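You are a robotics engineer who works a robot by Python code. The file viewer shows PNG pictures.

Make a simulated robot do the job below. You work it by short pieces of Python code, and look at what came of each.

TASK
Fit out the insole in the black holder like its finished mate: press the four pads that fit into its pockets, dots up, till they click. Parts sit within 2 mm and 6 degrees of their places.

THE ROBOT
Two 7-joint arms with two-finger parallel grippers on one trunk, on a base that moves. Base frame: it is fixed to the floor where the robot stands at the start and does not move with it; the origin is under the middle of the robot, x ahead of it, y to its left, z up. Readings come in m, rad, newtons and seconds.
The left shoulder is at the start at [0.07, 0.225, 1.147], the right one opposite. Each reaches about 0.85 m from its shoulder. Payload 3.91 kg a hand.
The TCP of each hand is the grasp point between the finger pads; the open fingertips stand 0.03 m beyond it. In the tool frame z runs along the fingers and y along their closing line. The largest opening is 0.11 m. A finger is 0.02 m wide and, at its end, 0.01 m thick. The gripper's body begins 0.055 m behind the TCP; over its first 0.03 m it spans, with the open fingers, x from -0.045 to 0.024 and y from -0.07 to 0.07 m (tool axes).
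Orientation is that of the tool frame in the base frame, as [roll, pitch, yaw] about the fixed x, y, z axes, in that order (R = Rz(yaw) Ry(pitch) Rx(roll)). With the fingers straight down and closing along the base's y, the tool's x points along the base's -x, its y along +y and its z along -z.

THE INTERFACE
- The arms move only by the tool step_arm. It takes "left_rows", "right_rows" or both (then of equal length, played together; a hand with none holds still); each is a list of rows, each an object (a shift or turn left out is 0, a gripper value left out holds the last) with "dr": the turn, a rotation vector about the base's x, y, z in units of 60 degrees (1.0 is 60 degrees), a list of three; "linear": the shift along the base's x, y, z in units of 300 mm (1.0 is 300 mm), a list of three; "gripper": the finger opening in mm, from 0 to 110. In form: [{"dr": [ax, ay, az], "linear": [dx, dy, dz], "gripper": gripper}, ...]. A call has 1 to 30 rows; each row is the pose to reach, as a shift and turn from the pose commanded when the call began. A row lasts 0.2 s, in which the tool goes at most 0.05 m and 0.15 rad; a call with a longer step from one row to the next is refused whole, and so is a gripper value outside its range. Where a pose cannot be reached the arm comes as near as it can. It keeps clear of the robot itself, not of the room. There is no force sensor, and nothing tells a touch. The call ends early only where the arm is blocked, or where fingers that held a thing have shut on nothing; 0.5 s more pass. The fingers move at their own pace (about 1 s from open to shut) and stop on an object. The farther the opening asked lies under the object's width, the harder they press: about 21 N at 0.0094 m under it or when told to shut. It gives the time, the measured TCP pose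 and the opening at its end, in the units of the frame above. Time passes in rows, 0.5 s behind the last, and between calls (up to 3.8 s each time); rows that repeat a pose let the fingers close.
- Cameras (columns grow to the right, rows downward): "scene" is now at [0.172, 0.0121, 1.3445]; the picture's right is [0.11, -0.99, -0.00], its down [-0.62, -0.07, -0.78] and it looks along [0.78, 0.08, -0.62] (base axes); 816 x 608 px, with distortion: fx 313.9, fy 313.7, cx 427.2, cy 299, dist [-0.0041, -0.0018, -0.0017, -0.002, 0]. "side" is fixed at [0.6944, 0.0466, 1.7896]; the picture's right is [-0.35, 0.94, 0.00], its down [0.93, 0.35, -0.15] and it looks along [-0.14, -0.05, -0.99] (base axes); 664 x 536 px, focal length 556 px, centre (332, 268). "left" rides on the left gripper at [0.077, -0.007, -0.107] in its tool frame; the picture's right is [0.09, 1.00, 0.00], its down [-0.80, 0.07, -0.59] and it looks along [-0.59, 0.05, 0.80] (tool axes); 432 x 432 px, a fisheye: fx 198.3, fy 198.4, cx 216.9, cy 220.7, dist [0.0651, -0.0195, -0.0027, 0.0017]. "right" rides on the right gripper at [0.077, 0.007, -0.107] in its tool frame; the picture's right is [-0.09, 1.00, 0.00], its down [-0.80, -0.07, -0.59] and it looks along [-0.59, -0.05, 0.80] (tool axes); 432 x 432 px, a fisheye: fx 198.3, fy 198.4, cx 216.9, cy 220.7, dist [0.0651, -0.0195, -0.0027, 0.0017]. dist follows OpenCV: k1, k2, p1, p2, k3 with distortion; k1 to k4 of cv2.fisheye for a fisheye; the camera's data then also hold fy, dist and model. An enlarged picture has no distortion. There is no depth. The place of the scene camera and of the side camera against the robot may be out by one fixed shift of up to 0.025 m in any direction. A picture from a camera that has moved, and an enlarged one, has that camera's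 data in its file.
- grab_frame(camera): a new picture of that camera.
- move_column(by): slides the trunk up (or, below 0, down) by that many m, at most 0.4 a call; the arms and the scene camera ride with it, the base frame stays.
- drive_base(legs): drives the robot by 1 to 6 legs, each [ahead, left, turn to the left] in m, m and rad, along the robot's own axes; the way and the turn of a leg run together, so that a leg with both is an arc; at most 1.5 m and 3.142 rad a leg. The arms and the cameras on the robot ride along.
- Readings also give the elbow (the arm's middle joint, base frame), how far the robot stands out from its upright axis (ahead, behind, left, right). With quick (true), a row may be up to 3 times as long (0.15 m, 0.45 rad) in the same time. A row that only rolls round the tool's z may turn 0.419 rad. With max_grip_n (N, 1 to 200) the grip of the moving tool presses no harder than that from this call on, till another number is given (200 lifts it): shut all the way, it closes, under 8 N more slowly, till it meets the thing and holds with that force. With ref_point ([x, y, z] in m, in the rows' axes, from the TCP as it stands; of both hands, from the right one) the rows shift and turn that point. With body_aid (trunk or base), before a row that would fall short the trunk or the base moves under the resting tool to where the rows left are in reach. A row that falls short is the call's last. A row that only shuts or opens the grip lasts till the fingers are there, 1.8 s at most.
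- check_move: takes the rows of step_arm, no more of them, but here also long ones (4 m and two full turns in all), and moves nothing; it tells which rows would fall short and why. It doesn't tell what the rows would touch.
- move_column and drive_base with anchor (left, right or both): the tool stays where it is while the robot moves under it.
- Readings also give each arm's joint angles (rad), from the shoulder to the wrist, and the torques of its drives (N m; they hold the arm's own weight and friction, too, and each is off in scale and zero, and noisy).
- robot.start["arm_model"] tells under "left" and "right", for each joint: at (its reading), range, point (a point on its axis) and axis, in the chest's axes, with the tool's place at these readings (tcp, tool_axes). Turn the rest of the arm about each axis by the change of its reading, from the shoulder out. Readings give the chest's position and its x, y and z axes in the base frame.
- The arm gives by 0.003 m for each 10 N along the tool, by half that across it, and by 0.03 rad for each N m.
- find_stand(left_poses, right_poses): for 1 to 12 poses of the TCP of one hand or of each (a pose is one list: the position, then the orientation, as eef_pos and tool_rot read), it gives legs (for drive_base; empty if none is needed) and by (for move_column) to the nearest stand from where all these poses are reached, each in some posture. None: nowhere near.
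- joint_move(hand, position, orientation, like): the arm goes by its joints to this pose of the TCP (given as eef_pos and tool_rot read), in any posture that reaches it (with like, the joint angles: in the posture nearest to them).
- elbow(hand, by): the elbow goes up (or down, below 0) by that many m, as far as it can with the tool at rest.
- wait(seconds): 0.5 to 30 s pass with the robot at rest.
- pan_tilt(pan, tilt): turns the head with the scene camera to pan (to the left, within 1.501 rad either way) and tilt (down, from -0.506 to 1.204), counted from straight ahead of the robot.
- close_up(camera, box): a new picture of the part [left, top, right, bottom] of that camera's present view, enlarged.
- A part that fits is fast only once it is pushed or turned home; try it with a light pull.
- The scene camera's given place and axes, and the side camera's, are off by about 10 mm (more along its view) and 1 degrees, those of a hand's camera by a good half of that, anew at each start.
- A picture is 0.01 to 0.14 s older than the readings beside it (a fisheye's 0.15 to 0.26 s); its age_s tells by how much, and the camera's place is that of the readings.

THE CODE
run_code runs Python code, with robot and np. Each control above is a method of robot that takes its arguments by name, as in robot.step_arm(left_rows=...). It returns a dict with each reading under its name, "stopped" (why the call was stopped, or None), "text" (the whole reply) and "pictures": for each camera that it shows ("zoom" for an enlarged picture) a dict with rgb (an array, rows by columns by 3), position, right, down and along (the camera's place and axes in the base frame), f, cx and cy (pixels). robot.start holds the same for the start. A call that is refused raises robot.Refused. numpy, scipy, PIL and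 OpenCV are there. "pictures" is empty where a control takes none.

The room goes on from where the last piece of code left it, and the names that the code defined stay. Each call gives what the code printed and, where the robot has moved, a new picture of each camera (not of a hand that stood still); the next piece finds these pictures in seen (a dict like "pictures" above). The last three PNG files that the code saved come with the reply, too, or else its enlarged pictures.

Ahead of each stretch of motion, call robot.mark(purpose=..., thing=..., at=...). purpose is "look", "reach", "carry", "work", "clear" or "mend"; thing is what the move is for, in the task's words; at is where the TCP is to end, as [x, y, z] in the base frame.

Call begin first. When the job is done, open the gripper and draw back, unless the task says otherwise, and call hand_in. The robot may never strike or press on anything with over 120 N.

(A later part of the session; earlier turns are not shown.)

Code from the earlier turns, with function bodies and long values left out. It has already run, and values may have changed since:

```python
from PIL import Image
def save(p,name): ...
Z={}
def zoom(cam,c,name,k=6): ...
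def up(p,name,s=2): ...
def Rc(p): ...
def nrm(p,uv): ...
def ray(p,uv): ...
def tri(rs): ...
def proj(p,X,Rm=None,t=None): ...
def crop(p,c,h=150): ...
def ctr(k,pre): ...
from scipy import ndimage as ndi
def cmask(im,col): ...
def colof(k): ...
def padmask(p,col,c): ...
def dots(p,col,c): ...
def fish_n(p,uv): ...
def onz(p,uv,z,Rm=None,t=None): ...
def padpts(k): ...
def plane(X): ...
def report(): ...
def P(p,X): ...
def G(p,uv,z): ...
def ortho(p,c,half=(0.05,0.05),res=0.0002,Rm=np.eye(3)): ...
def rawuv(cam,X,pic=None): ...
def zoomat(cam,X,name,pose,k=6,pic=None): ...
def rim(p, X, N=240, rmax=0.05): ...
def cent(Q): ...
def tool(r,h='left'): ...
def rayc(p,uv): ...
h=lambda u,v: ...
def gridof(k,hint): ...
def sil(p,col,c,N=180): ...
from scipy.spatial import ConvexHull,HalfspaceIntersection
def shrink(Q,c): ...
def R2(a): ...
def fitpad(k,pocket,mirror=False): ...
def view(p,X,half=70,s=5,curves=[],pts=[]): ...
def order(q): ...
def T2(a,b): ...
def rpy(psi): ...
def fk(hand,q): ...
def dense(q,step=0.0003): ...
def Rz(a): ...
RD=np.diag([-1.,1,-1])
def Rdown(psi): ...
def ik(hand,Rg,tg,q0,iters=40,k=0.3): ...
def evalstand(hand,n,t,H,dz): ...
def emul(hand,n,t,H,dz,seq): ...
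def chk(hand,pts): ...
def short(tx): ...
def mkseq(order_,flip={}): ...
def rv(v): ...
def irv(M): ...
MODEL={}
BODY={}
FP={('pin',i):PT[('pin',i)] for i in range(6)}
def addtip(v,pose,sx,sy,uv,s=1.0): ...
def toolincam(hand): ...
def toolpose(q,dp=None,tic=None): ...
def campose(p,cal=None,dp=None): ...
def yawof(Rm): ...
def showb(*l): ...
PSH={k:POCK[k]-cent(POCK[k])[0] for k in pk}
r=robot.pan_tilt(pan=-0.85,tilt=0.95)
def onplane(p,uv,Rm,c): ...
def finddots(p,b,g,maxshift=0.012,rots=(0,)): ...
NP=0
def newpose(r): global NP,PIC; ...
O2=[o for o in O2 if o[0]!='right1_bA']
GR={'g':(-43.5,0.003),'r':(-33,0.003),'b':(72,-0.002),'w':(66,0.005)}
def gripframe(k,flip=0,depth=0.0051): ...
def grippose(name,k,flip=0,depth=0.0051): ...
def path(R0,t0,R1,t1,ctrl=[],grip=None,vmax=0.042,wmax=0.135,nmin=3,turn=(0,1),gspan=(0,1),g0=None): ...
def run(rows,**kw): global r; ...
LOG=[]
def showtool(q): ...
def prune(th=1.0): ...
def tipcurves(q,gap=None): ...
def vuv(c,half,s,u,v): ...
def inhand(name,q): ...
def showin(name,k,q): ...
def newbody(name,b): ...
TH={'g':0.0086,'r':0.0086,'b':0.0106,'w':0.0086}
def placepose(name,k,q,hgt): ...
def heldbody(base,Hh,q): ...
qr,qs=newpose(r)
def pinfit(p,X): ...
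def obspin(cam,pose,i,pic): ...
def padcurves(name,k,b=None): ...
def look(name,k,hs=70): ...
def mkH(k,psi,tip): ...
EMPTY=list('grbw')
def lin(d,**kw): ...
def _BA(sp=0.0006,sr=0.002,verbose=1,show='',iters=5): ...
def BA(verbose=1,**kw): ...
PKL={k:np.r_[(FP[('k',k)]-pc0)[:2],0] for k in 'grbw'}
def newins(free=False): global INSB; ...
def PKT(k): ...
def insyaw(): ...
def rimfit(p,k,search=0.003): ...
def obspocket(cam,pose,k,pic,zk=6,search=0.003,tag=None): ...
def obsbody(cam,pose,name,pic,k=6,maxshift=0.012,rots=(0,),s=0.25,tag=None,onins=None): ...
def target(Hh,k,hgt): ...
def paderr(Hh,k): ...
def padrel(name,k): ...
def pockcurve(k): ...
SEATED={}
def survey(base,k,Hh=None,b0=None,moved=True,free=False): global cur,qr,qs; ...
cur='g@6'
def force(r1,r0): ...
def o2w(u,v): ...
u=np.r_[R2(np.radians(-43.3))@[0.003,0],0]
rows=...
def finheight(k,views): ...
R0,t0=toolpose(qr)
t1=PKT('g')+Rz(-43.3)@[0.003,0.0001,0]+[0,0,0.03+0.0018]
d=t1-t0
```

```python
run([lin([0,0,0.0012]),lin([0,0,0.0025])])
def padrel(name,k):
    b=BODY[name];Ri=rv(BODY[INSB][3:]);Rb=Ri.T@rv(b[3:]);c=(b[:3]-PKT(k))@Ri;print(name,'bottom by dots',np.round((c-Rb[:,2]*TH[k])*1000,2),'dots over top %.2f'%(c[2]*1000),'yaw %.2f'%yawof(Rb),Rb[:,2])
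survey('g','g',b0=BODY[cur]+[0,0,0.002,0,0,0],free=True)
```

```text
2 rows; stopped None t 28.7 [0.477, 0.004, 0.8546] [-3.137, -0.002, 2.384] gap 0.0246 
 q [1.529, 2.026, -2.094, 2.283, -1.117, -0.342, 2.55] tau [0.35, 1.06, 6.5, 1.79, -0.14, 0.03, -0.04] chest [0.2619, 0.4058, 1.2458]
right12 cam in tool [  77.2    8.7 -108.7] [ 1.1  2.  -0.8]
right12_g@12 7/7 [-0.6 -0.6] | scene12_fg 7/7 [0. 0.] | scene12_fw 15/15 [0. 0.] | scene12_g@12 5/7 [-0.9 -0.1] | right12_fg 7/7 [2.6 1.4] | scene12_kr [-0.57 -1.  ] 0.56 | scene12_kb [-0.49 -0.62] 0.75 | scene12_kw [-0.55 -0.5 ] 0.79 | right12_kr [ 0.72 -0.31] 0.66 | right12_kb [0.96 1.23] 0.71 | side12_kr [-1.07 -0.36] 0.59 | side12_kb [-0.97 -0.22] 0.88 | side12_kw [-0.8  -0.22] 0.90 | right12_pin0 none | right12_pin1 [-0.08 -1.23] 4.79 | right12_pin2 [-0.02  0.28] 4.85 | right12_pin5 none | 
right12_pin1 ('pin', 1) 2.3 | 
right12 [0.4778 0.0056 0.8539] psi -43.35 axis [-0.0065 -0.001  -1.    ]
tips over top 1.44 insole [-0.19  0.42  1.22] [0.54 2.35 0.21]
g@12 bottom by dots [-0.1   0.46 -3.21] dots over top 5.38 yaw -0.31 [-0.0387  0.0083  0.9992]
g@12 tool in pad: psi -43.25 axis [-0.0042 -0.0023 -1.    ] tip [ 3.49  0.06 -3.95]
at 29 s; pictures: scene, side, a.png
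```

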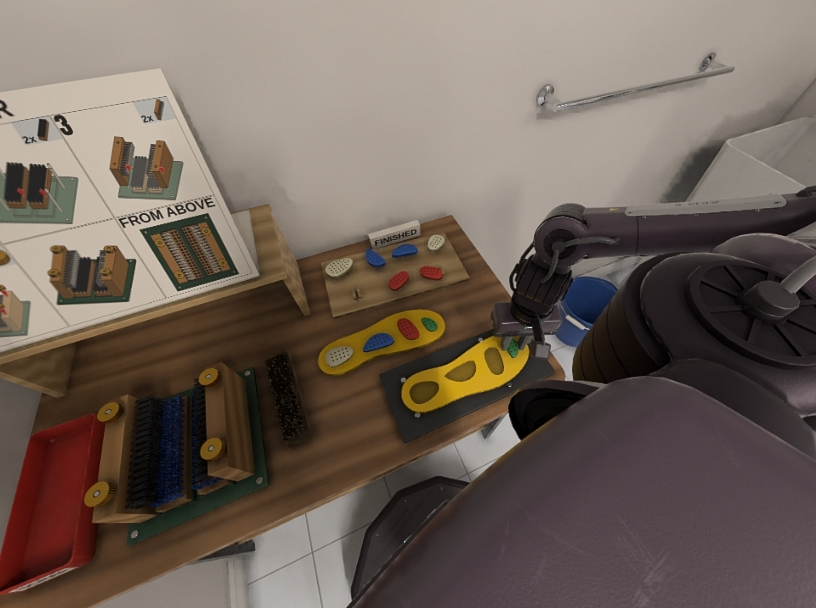

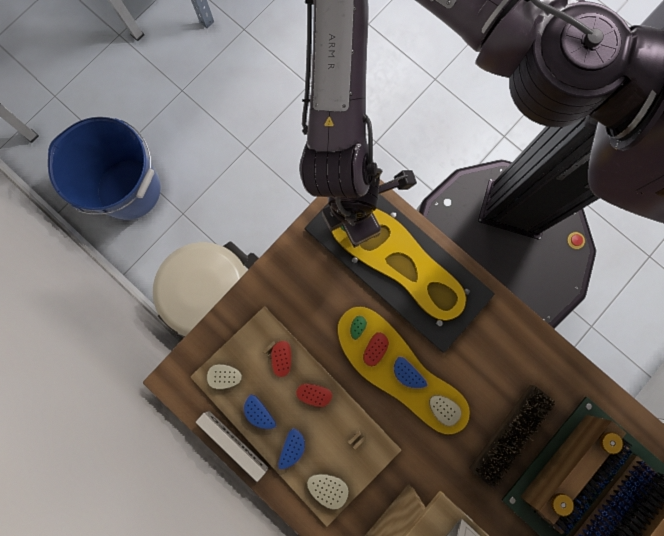

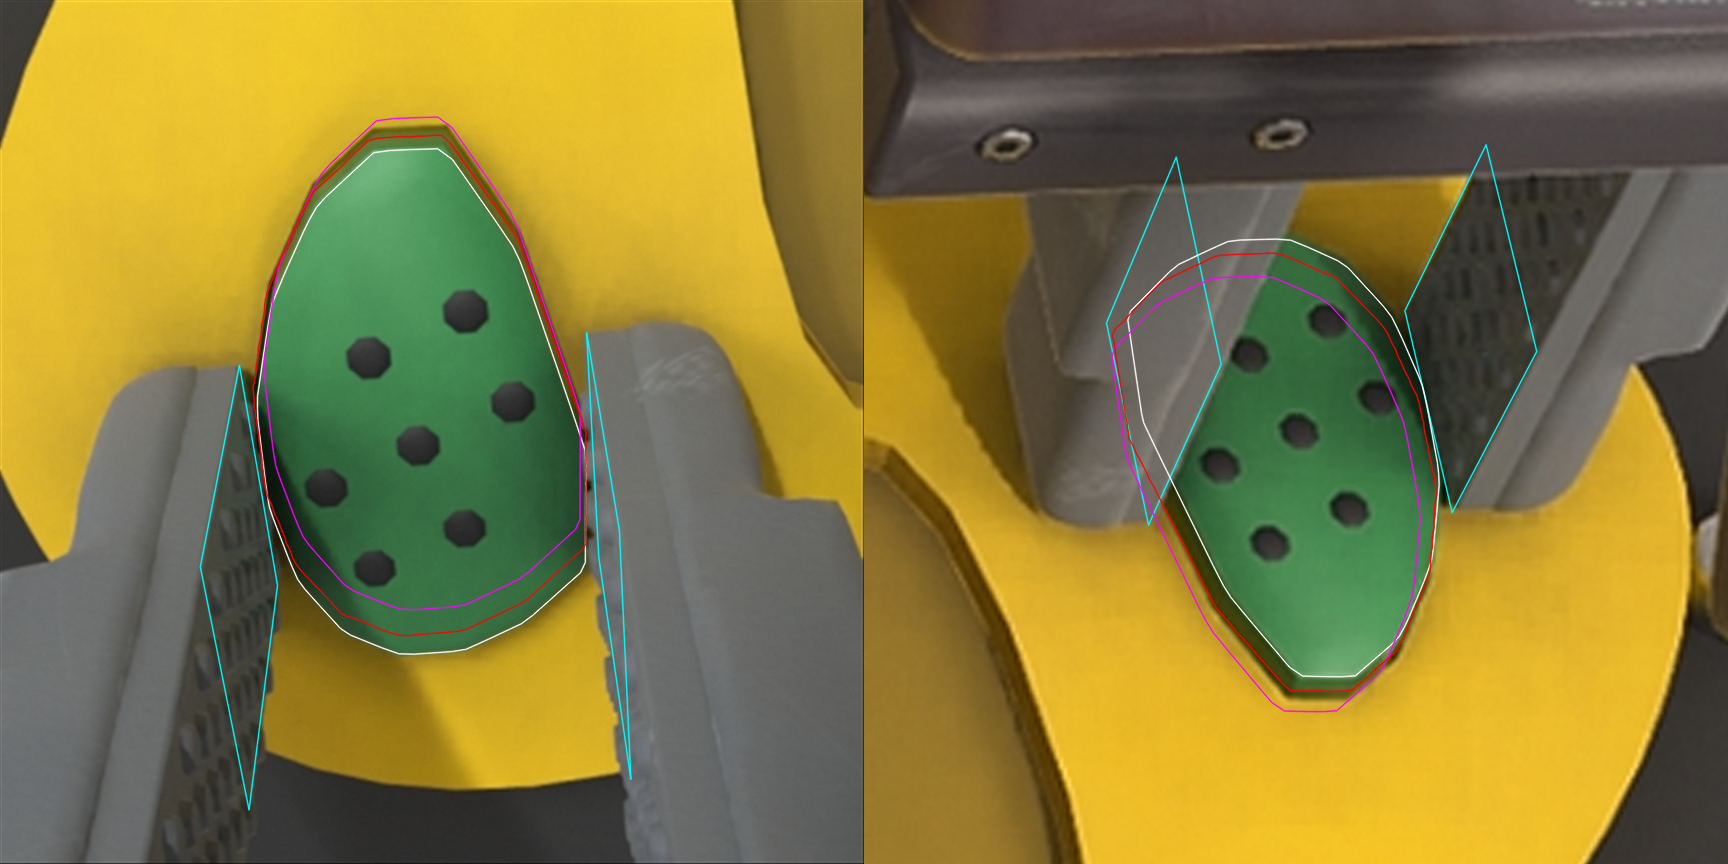

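```python
def dropepoch(n):
    ps=('right%d'%n,'scene%d'%n)
    O2[:]=[o for o in O2 if Z[o[0]]['pose'] not in ps and not o[0].startswith('side%d_'%n)]
    used={o[2] for o in O2 if o[1]=='body'}
    for b in list(BODY):
        if b not in used: del BODY[b]
R0,t0=toolpose(qr)
dropepoch(12);INSB='ins@11'
SEATED['g']=(np.eye(3),PKL['g']+[0,0.0001,0.0052]);EMPTY.remove('g')
robot.mark(purpose='clear',thing='green pad',at=[float(v) for v in t0+[0,0,0.02]])
run([lin([0,0,-0.0022]),lin([0,0,-0.0022],gripper=31)],max_grip_n=200)
t0=t0+[0,0,-0.0018]
Rg,tg,w=grippose('rA','r',180,0.0042);print(tg,w,yawof(Rg@RD))
robot.mark(purpose='reach',thing='red pad',at=[float(v) for v in tg])
th=tg-Rg[:,2]*0.012
run(path(R0,t0,Rg,th,ctrl=[t0+[0,0,0.08],th-Rg[:,2]*0.08],turn=(0.08,0.92),grip=48,gspan=(0.12,1),vmax=0.036))
def surveypick(name,k,others,Hh=None):
    global qr,qs,cur
    qr,qs=newpose(r);cur=name if Hh is None else newbody('%s@%d'%(name,NP),BODY[name])
    for n in [cur]+others:
        obsbody('scene',qs,n,PIC['scene'],maxshift=0.004);obsbody('right',qr,n,PIC['right'],k=4,maxshift=0.005,rots=(0,-3,3) if n==cur else (0,))
    BA();showtool(qr);showb(name,cur);showin(cur,k,qr)
    cv=tipcurves(qr)+padcurves(cur,k)
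    Image.fromarray(np.hstack([view(Z[qr+'_'+cur],(216,216),216,2,cv),view(Z[qs+'_'+cur],BODY[cur][:3],108,4,cv)])).save('a.png')
surveypick('rA','r',['rB','fg','fr','fb','wS']);print(gripframe('r')[1]@Rz(GR['r'][0]))
```

```text
2 rows; stopped None t 29.4 [0.4779, 0.0042, 0.8527] [-3.136, 0.004, 2.386] gap 0.0307 
 q [1.527, 2.023, -2.101, 2.279, -1.105, -0.351, 2.546] tau [0.41, 1.47, 6.57, 2.22, -0.11, -0.05, 0.04] chest [0.2619, 0.4058, 1.2458]
[ 0.7385 -0.0214  0.848 ] 0.033260411190862885 21.84794299980987
12 rows; stopped None t 32.3 [0.7399, -0.0209, 0.8582] [-3.02, -0.132, -2.767] gap 0.0474 
 q [1.567, 1.084, -1.99, 1.436, -1.285, -0.065, 1.604] tau [13.97, 0.08, 8.19, -1.44, -0.43, -0.08, -0.02] chest [0.265, 0.4054, 1.2461]
right13 cam in tool [  77.5    5.5 -108.1] [-1.3 -0.3 -0.6]
scene13_rA 8/15 [-0.3 -0.1] | right13_rA 15/15 [0.3 1.3] | scene13_rB 15/15 [-0.   0.1] | scene13_fg 7/7 [-0.1  0.2] | scene13_fr 15/15 [-0.1  0.1] | scene13_fb 17/17 [-0.   0.2] | right13_wS 15/15 [-0.2  1.6] | 

right13 [ 0.7392 -0.0212  0.8588] psi 21.92 axis [-0.0783 -0.1587 -0.9842]
rA [ 0.7393 -0.0244  0.822 ] yaw -125.16 normal [0.0812 0.1661 0.9828]
rA [ 0.7393 -0.0244  0.822 ] yaw -125.16 normal [0.0812 0.1661 0.9828]
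rA tool in pad: psi 147.08 axis [-0.0079 -0.0019 -1.    ] tip [3.8  1.48 6.73]
[0.003  0.0002 0.0249]
at 32 s; pictures: scene, right, side, a.png
```

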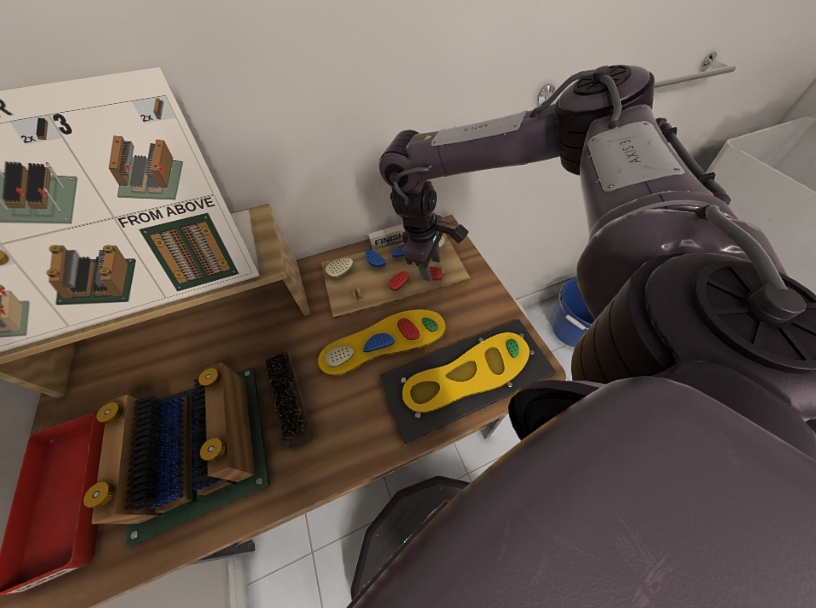

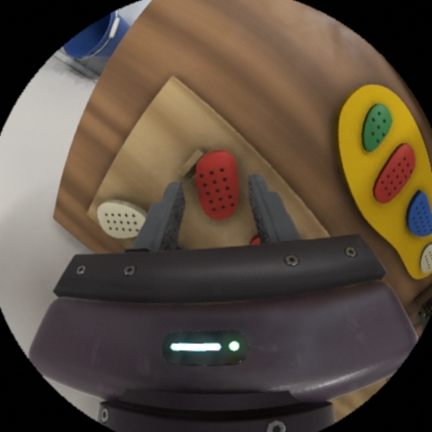

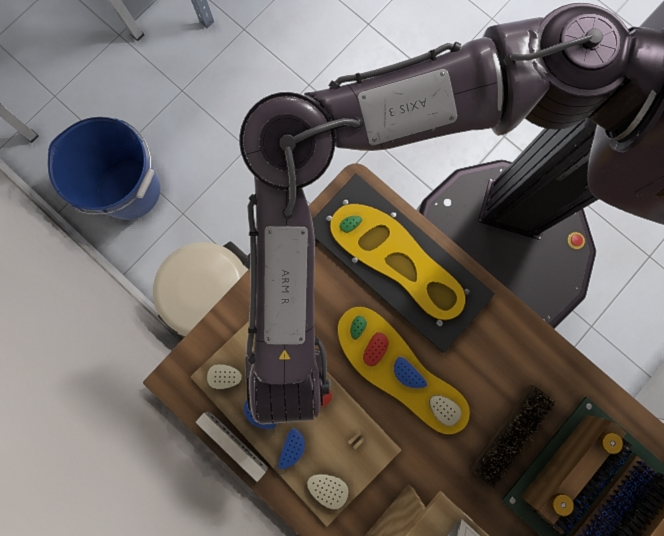

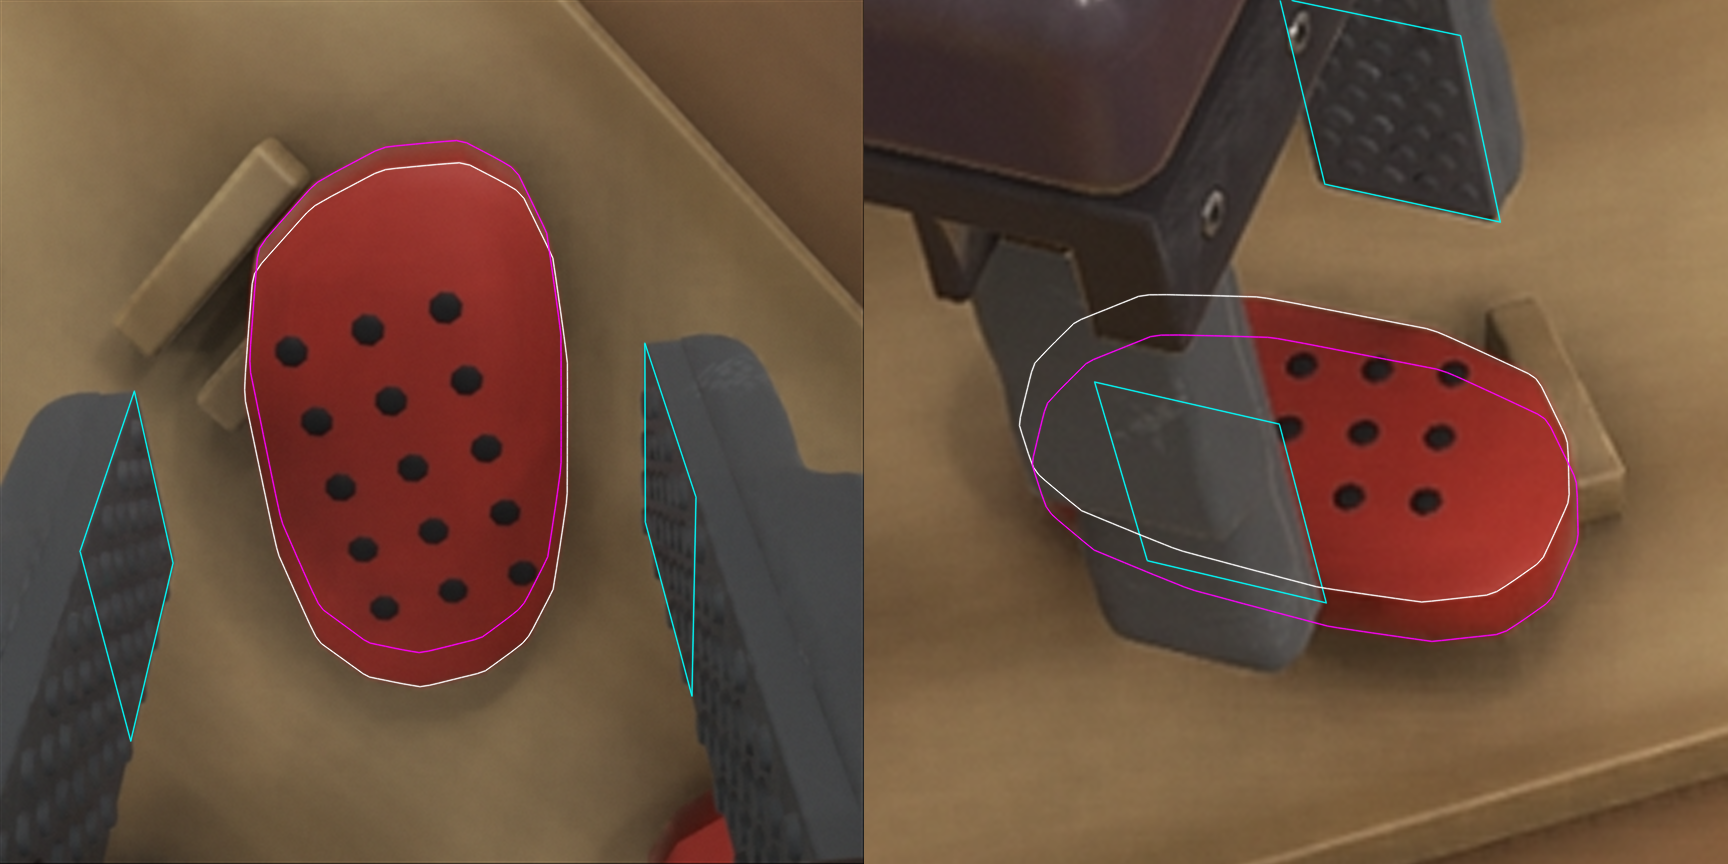

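```python
def checkseat(names):
    newins()
    for cam,q,tag in [('scene',qs,None),('side','side0','side%d'%NP)]:
        for n in EMPTY: obspocket(cam,q,n,PIC[cam],tag=tag)
        for n,T in SEATED.items():
            if n in names:
                nm='%s@s%d'%(n,NP)
                if nm not in BODY: newbody(nm,np.r_[BODY[INSB][:3]+rv(BODY[INSB][3:])@T[1],BODY[INSB][3:]])
                obsbody(cam,q,nm,PIC[cam],maxshift=0.004,tag=tag)
            else: obsbody(cam,q,n,PIC[cam],maxshift=0.004,tag=tag,onins=T)
    BA();print('insole',np.round((BODY[INSB][:3]-np.mean([FP[('k',k)] for k in 'grbw'],0))*1000,2),np.round(np.degrees(BODY[INSB][3:]),2))
    for n in names:
        nm='%s@s%d'%(n,NP);padrel(nm,n[0]);Ri=rv(BODY[INSB][3:])
        if sum(o[2]==nm for o in O2)>1: SEATED[n]=(Ri.T@rv(BODY[nm][3:]),(BODY[nm][:3]-BODY[INSB][:3])@Ri)
checkseat(['g'])
Rg,tg,w=grippose('rA','r',180,0.0042);R0,t0=toolpose(qr)
run(path(R0,t0,Rg,tg,vmax=0.008))
surveypick('rA','r',['rB','fg','fr','wS'])
```

```text
scene13_kr [-0.5  -1.48] 0.76 | scene13_kb [-0.7  -1.19] 0.77 | scene13_kw [-0.84 -1.32] 0.85 | scene13_g@s13 7/7 [-0.3 -1.5] | side13_kr [-0.5  -1.51] 0.86 | side13_kb [-0.62 -1.26] 0.81 | side13_kw [-0.78 -1.26] 0.86 | side13_g@s13 7/7 [-0.3 -1.5] | 

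insole [-0.07 -0.68  0.  ] [-0.01  0.    0.35]
g@s13 bottom by dots [ 0.03 -0.01 -3.45] dots over top 5.15 yaw -0.15 [0.0003 0.0014 1.    ]
4 rows; stopped None t 33.5 [0.7383, -0.0215, 0.8487] [-3.021, -0.142, -2.769] gap 0.0474 
 q [1.543, 1.068, -1.993, 1.417, -1.269, -0.066, 1.602] tau [14.62, 0.64, 7.82, -1.05, -0.36, -0.24, -0.02] chest [0.2654, 0.4056, 1.2461]
right14 cam in tool [  77.2    6.9 -106.8] [ 2.4 -1.9 -0.3]
scene14_rA 8/15 [-0.  -0.1] | right14_rA 15/15 [ 1.8 -0.7] | scene14_rB 15/15 [-0.1 -0.1] | scene14_fg 7/7 [-0.1 -0.1] | scene14_fr 15/15 [-0.1 -0.1] | right14_wS 15/15 [ 1.7 -0.1] | 

right14 [ 0.7395 -0.021   0.8486] psi 21.91 axis [-0.0843 -0.1629 -0.983 ]
rA [ 0.7392 -0.0245  0.822 ] yaw -125.19 normal [0.0815 0.1669 0.9826]
rA [ 0.7392 -0.0245  0.822 ] yaw -125.19 normal [0.0815 0.1669 0.9826]
rA tool in pad: psi 147.12 axis [-0.0016 -0.0047 -1.    ] tip [ 2.16  0.05 -3.21]
at 34 s; pictures: scene, right, side, a.png
```

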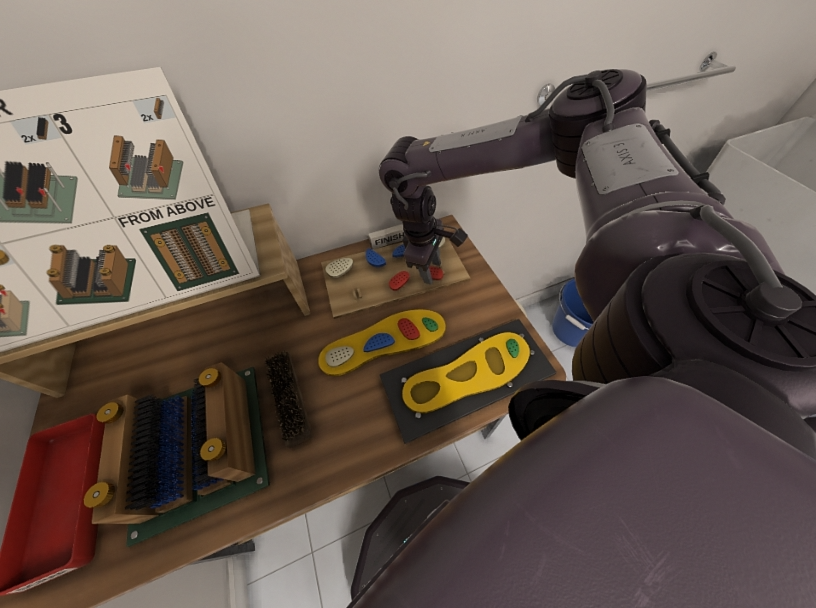

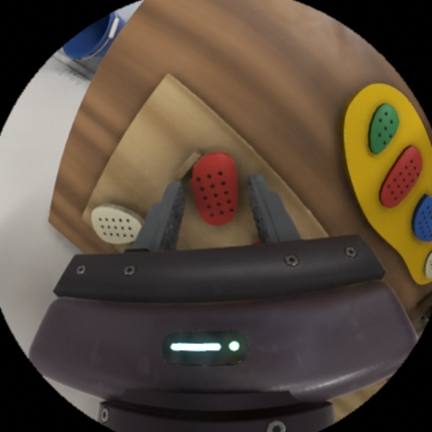

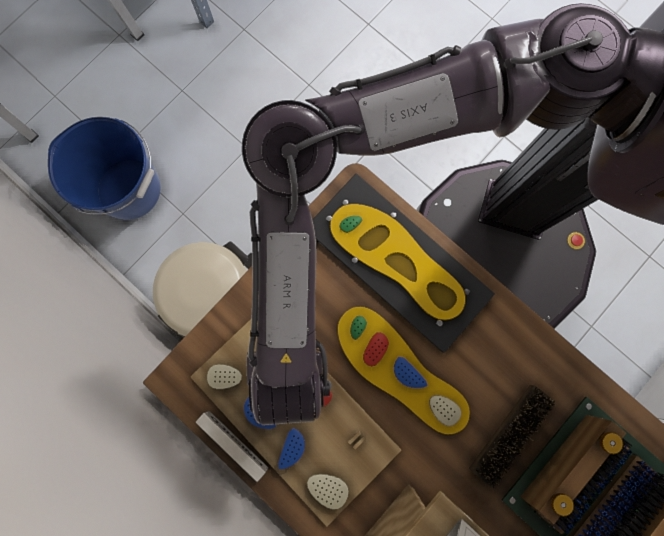

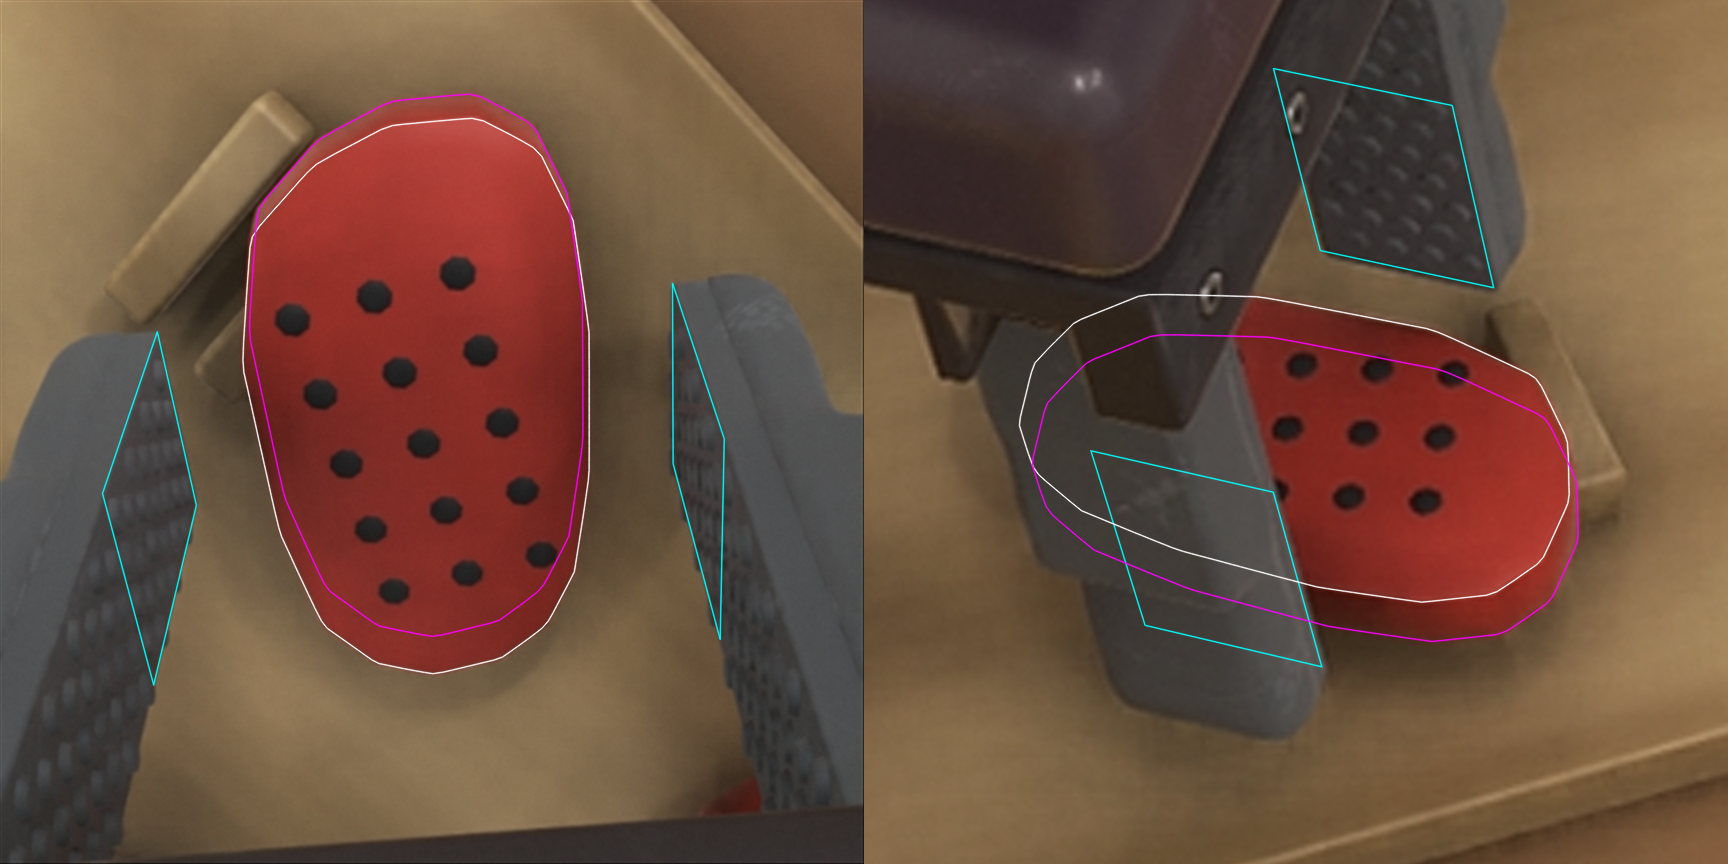

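```python
R0,t0=toolpose(qr);d=R0[:,2]*0.0011
run([lin(d),lin(d,gripper=0)],max_grip_n=14)
surveypick('rA','r',['rB','fg','fr','wS'],Hh=1)
```

```text
2 rows; stopped None t 35.0 [0.7377, -0.0217, 0.8478] [-3.019, -0.142, -2.769] gap 0.0323 
 q [1.538, 1.066, -1.991, 1.417, -1.267, -0.07, 1.606] tau [14.4, 0.35, 7.87, -1.18, -0.27, -0.16, 0.06] chest [0.2653, 0.4055, 1.2461]
right15 cam in tool [  75.6    8.2 -107.7] [ 2.8 -1.8 -0.2]
scene15_rA@15 7/15 [-0.8  0.3] | right15_rA@15 15/15 [-2.  -0.1] | scene15_rB 15/15 [-0.  0.] | scene15_fg 7/7 [0.  0.1] | scene15_fr 15/15 [-0.  0.] | right15_wS 15/15 [-0.9 -0.9] | 

right15 [ 0.7389 -0.0212  0.8474] psi 21.78 axis [-0.0827 -0.1686 -0.9822]
rA [ 0.7391 -0.0244  0.822 ] yaw -125.19 normal [0.0816 0.1669 0.9826]
rA@15 [ 0.7397 -0.024   0.8225] yaw -125.65 normal [0.0759 0.179  0.9809]
rA@15 tool in pad: psi 147.49 axis [-0.0046 -0.0116 -0.9999] tip [ 3.29  0.23 -5.05]
at 35 s; pictures: scene, right, side, a.png
```

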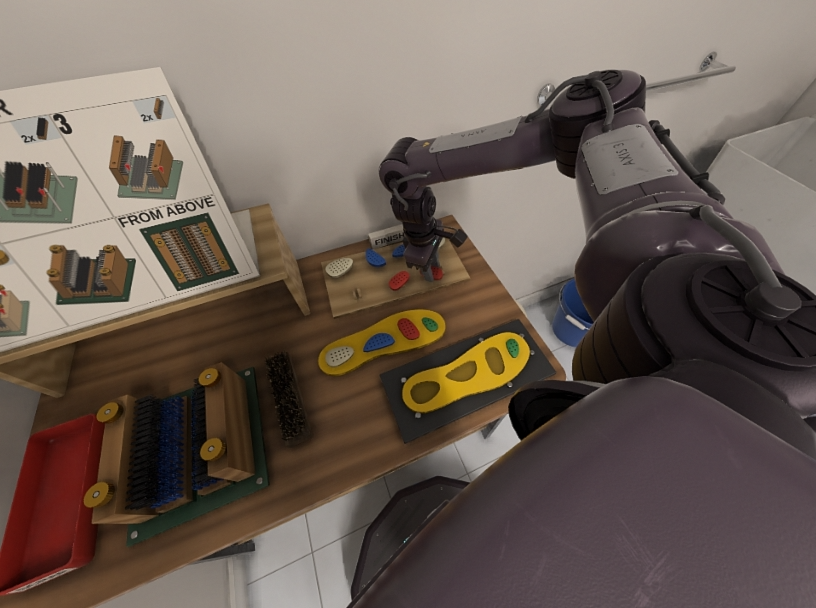

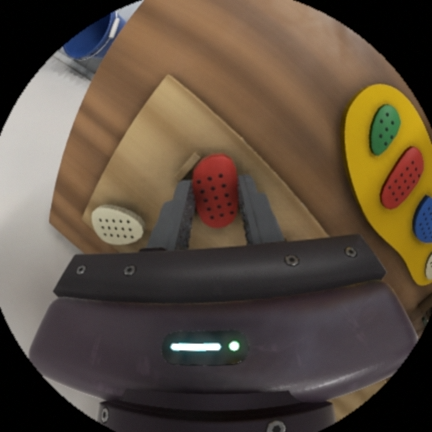

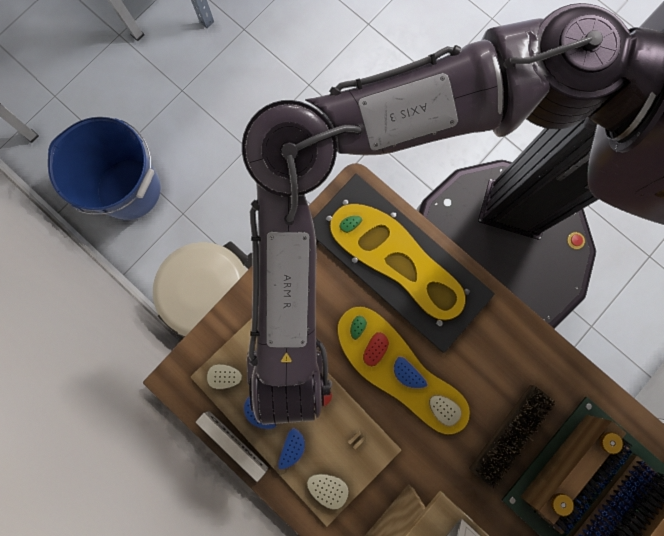

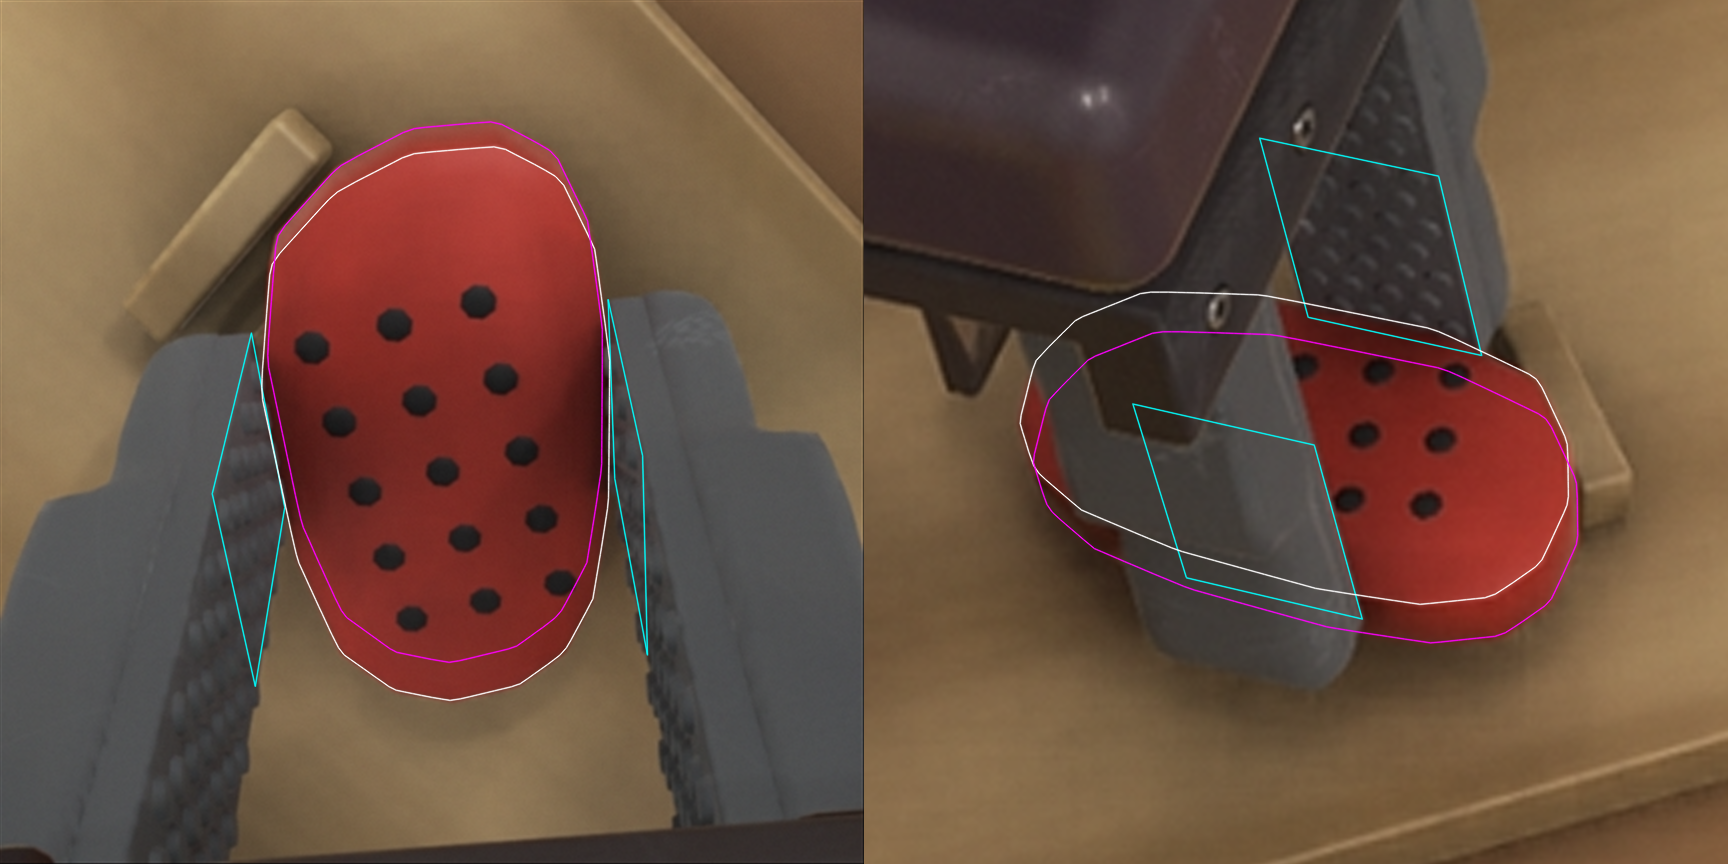

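```python
Hh=inhand(cur,qr);R0,t0=toolpose(qr);R1,t1=target(Hh,'r',0.005)
robot.mark(purpose='carry',thing='red pad',at=[float(v) for v in target(Hh,'r',-0.003)[1]])
run(path(R0,t0,R1,t1,ctrl=[t0-R0[:,2]*0.08,t1+[0,0,0.08]],turn=(0.07,0.92),vmax=0.03))
survey('rA','r',Hh)
```

```text
20 rows; stopped None t 39.5 [0.4905, 0.0542, 0.8592] [3.126, 0.006, -0.565] gap 0.0323 
 q [1.518, 1.855, -2.101, 2.368, -1.143, -0.4, -0.532] tau [2.26, 0.69, 5.56, 1.91, -0.11, -0.15, 0.03] chest [0.263, 0.406, 1.2463]
right16 cam in tool [  77.3    7.2 -106.9] [ 1.7  1.  -2.5]
right16_rA@16 15/15 [ 0.1 -0. ] | scene16_fg 7/7 [-0.1 -0. ] | scene16_fw 15/15 [-0.1  0. ] | scene16_rA@16 11/15 [-1.2 -0.4] | right16_fg 7/7 [1.  0.8] | scene16_kb [-0.18  0.12] 0.86 | scene16_kw [-0.11 -0.03] 0.90 | right16_g 7/7 [1.4 0.3] | right16_kb [1.07 0.25] 0.66 | right16_kw [1.13 0.51] 0.76 | side16_kb [-0.02  0.05] 0.71 | side16_kw [0.02 0.02] 0.91 | right16_pin0 [1.49 0.52] 4.73 | right16_pin1 [1.05 0.55] 4.26 | right16_pin2 [0.78 0.22] 4.31 | right16_pin3 none | right16_pin4 none | right16_pin5 [1.28 0.2 ] 4.66 | 
right16_pin1 ('pin', 1) 2.9 | right16_pin2 ('pin', 2) 4.2 | 
right16 [0.4899 0.0534 0.8587] psi 147.78 axis [-0.0122 -0.0112 -0.9999]
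tips over top 8.20 insole [-0.05 -0.69 -0.06] [ 0.01 -0.01  0.36]
rA@16 bottom by dots [1.18 0.13 4.62] dots over top 13.22 yaw -0.09 [ 0.0104 -0.0007  0.9999]
rA@16 tool in pad: psi 147.51 axis [-0.0021 -0.012  -0.9999] tip [ 3.28  0.21 -4.98]
pad bottom by hand [1.17 0.13 4.68] yaw -0.07 [ 0.0076 -0.0004  1.    ]
at 39 s; pictures: scene, right, side, a.png
```

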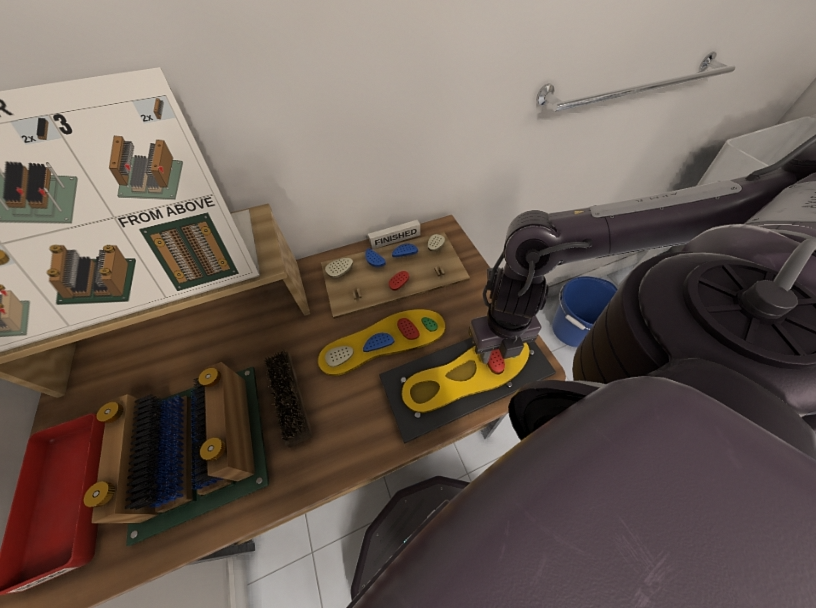

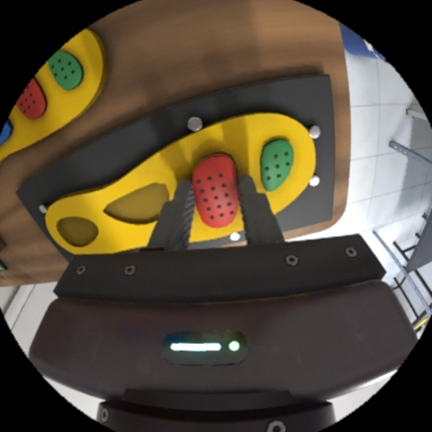

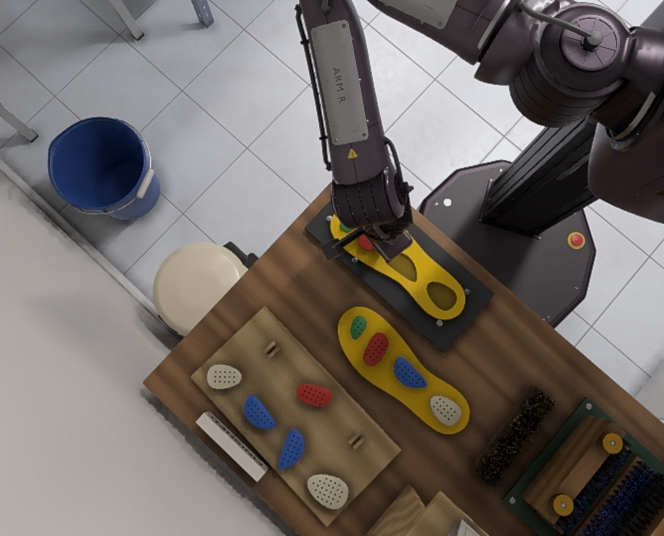

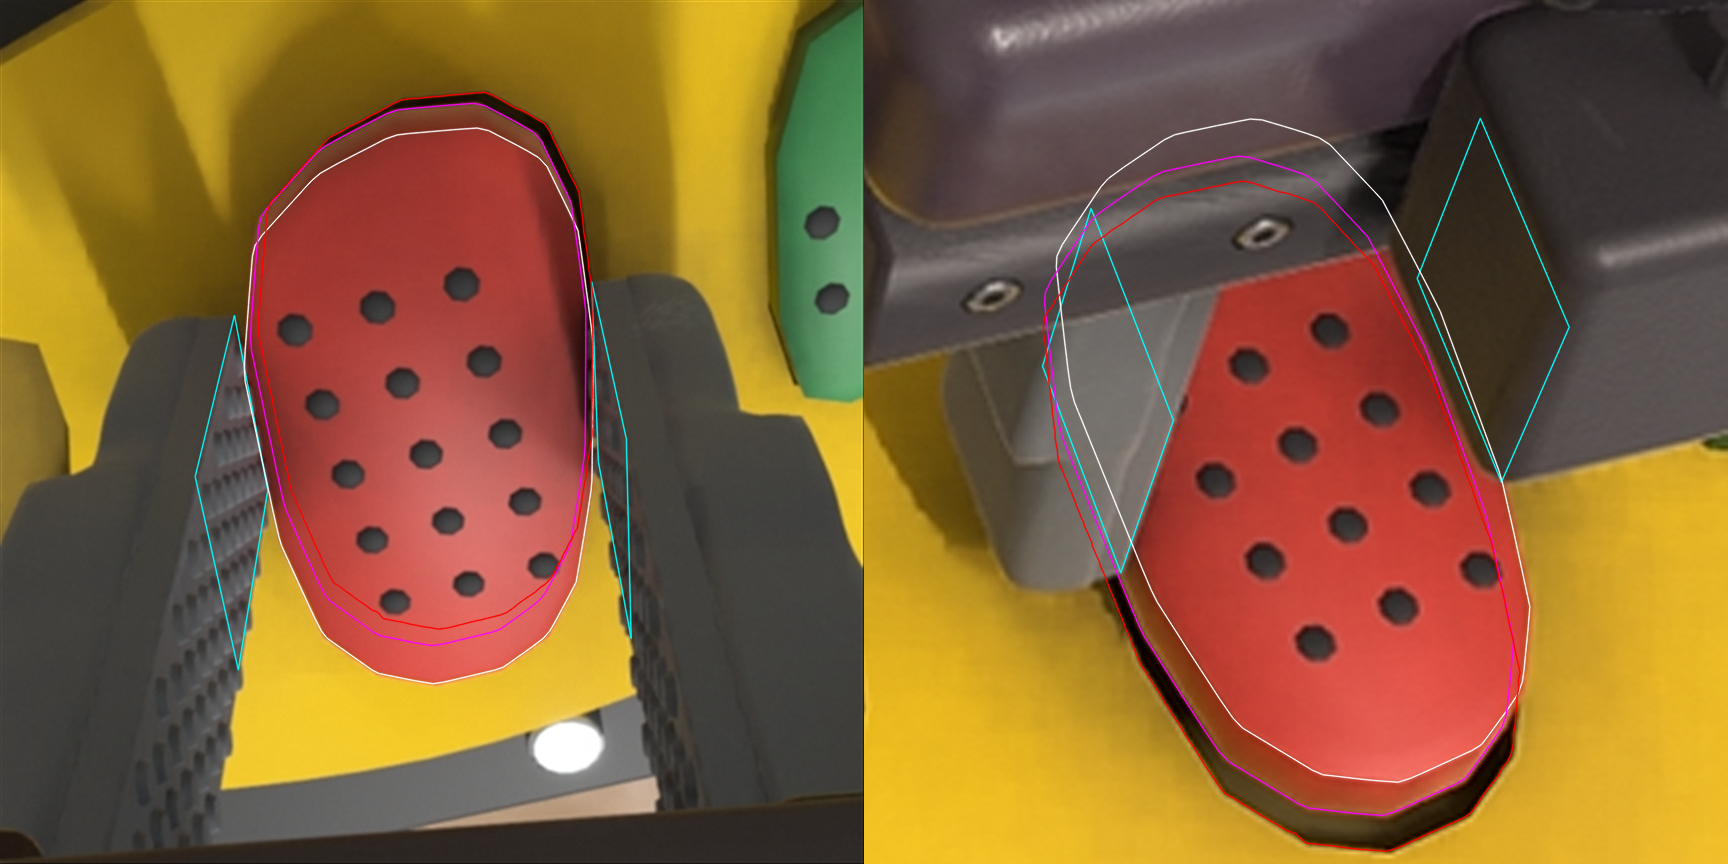

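```python
O2[:]=[o for o in O2 if o[0] not in('right16_pin1','right16_pin2')]
_pinfit=pinfit
def pinfit(p,X):
    o=_pinfit(p,X);return o if o is not None and 4.6<o[1]<4.92 else None
R0,t0=toolpose(qr);R1,t1=target(Hh,'r',0.0012)
run(path(R0,t0,R1,t1,vmax=0.006))
survey('rA','r',Hh)
```

```text
3 rows; stopped None t 40.4 [0.4888, 0.0552, 0.8557] [3.133, -0.004, -0.565] gap 0.0323 
 q [1.51, 1.866, -2.114, 2.37, -1.115, -0.414, -0.553] tau [1.98, 0.97, 5.79, 2.38, -0.06, -0.06, 0.02] chest [0.263, 0.406, 1.2463]
right17 cam in tool [  78.     7.5 -108.1] [ 0.1  0.2 -0.4]
right17_rA@17 15/15 [ 0.1 -0. ] | scene17_fg 7/7 [0.2 0.1] | scene17_fw 15/15 [0.2 0. ] | scene17_rA@17 11/15 [-0.6 -0.3] | right17_fg 7/7 [0.9 0.6] | scene17_kb [0.25 0.01] 0.86 | scene17_kw [ 0.33 -0.14] 0.91 | right17_g 7/7 [1.1 0.5] | right17_kb [1.24 0.48] 0.79 | right17_kw [1.39 0.54] 0.82 | side17_kb [-0.04  0.05] 0.74 | side17_kw [0.04 0.02] 0.91 | right17_pin0 [1.23 0.62] 4.76 | right17_pin1 none | right17_pin2 none | right17_pin3 none | right17_pin4 none | right17_pin5 [1.24 0.36] 4.66 | 

right17 [0.4884 0.0537 0.8566] psi 147.71 axis [-0.0011 -0.0108 -0.9999]
tips over top 6.01 insole [-0.09 -0.66  0.02] [-0.01  0.01  0.31]
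rA@17 bottom by dots [0.01 0.48 2.32] dots over top 10.92 yaw -0.11 [-0.0011 -0.0015  1.    ]
rA@17 tool in pad: psi 147.51 axis [-0.0022 -0.0121 -0.9999] tip [ 3.3   0.17 -4.91]
pad bottom by hand [-0.01  0.42  2.46] yaw -0.09 [-0.0035 -0.0008  1.    ]
at 40 s; pictures: scene, right, side, a.png
```

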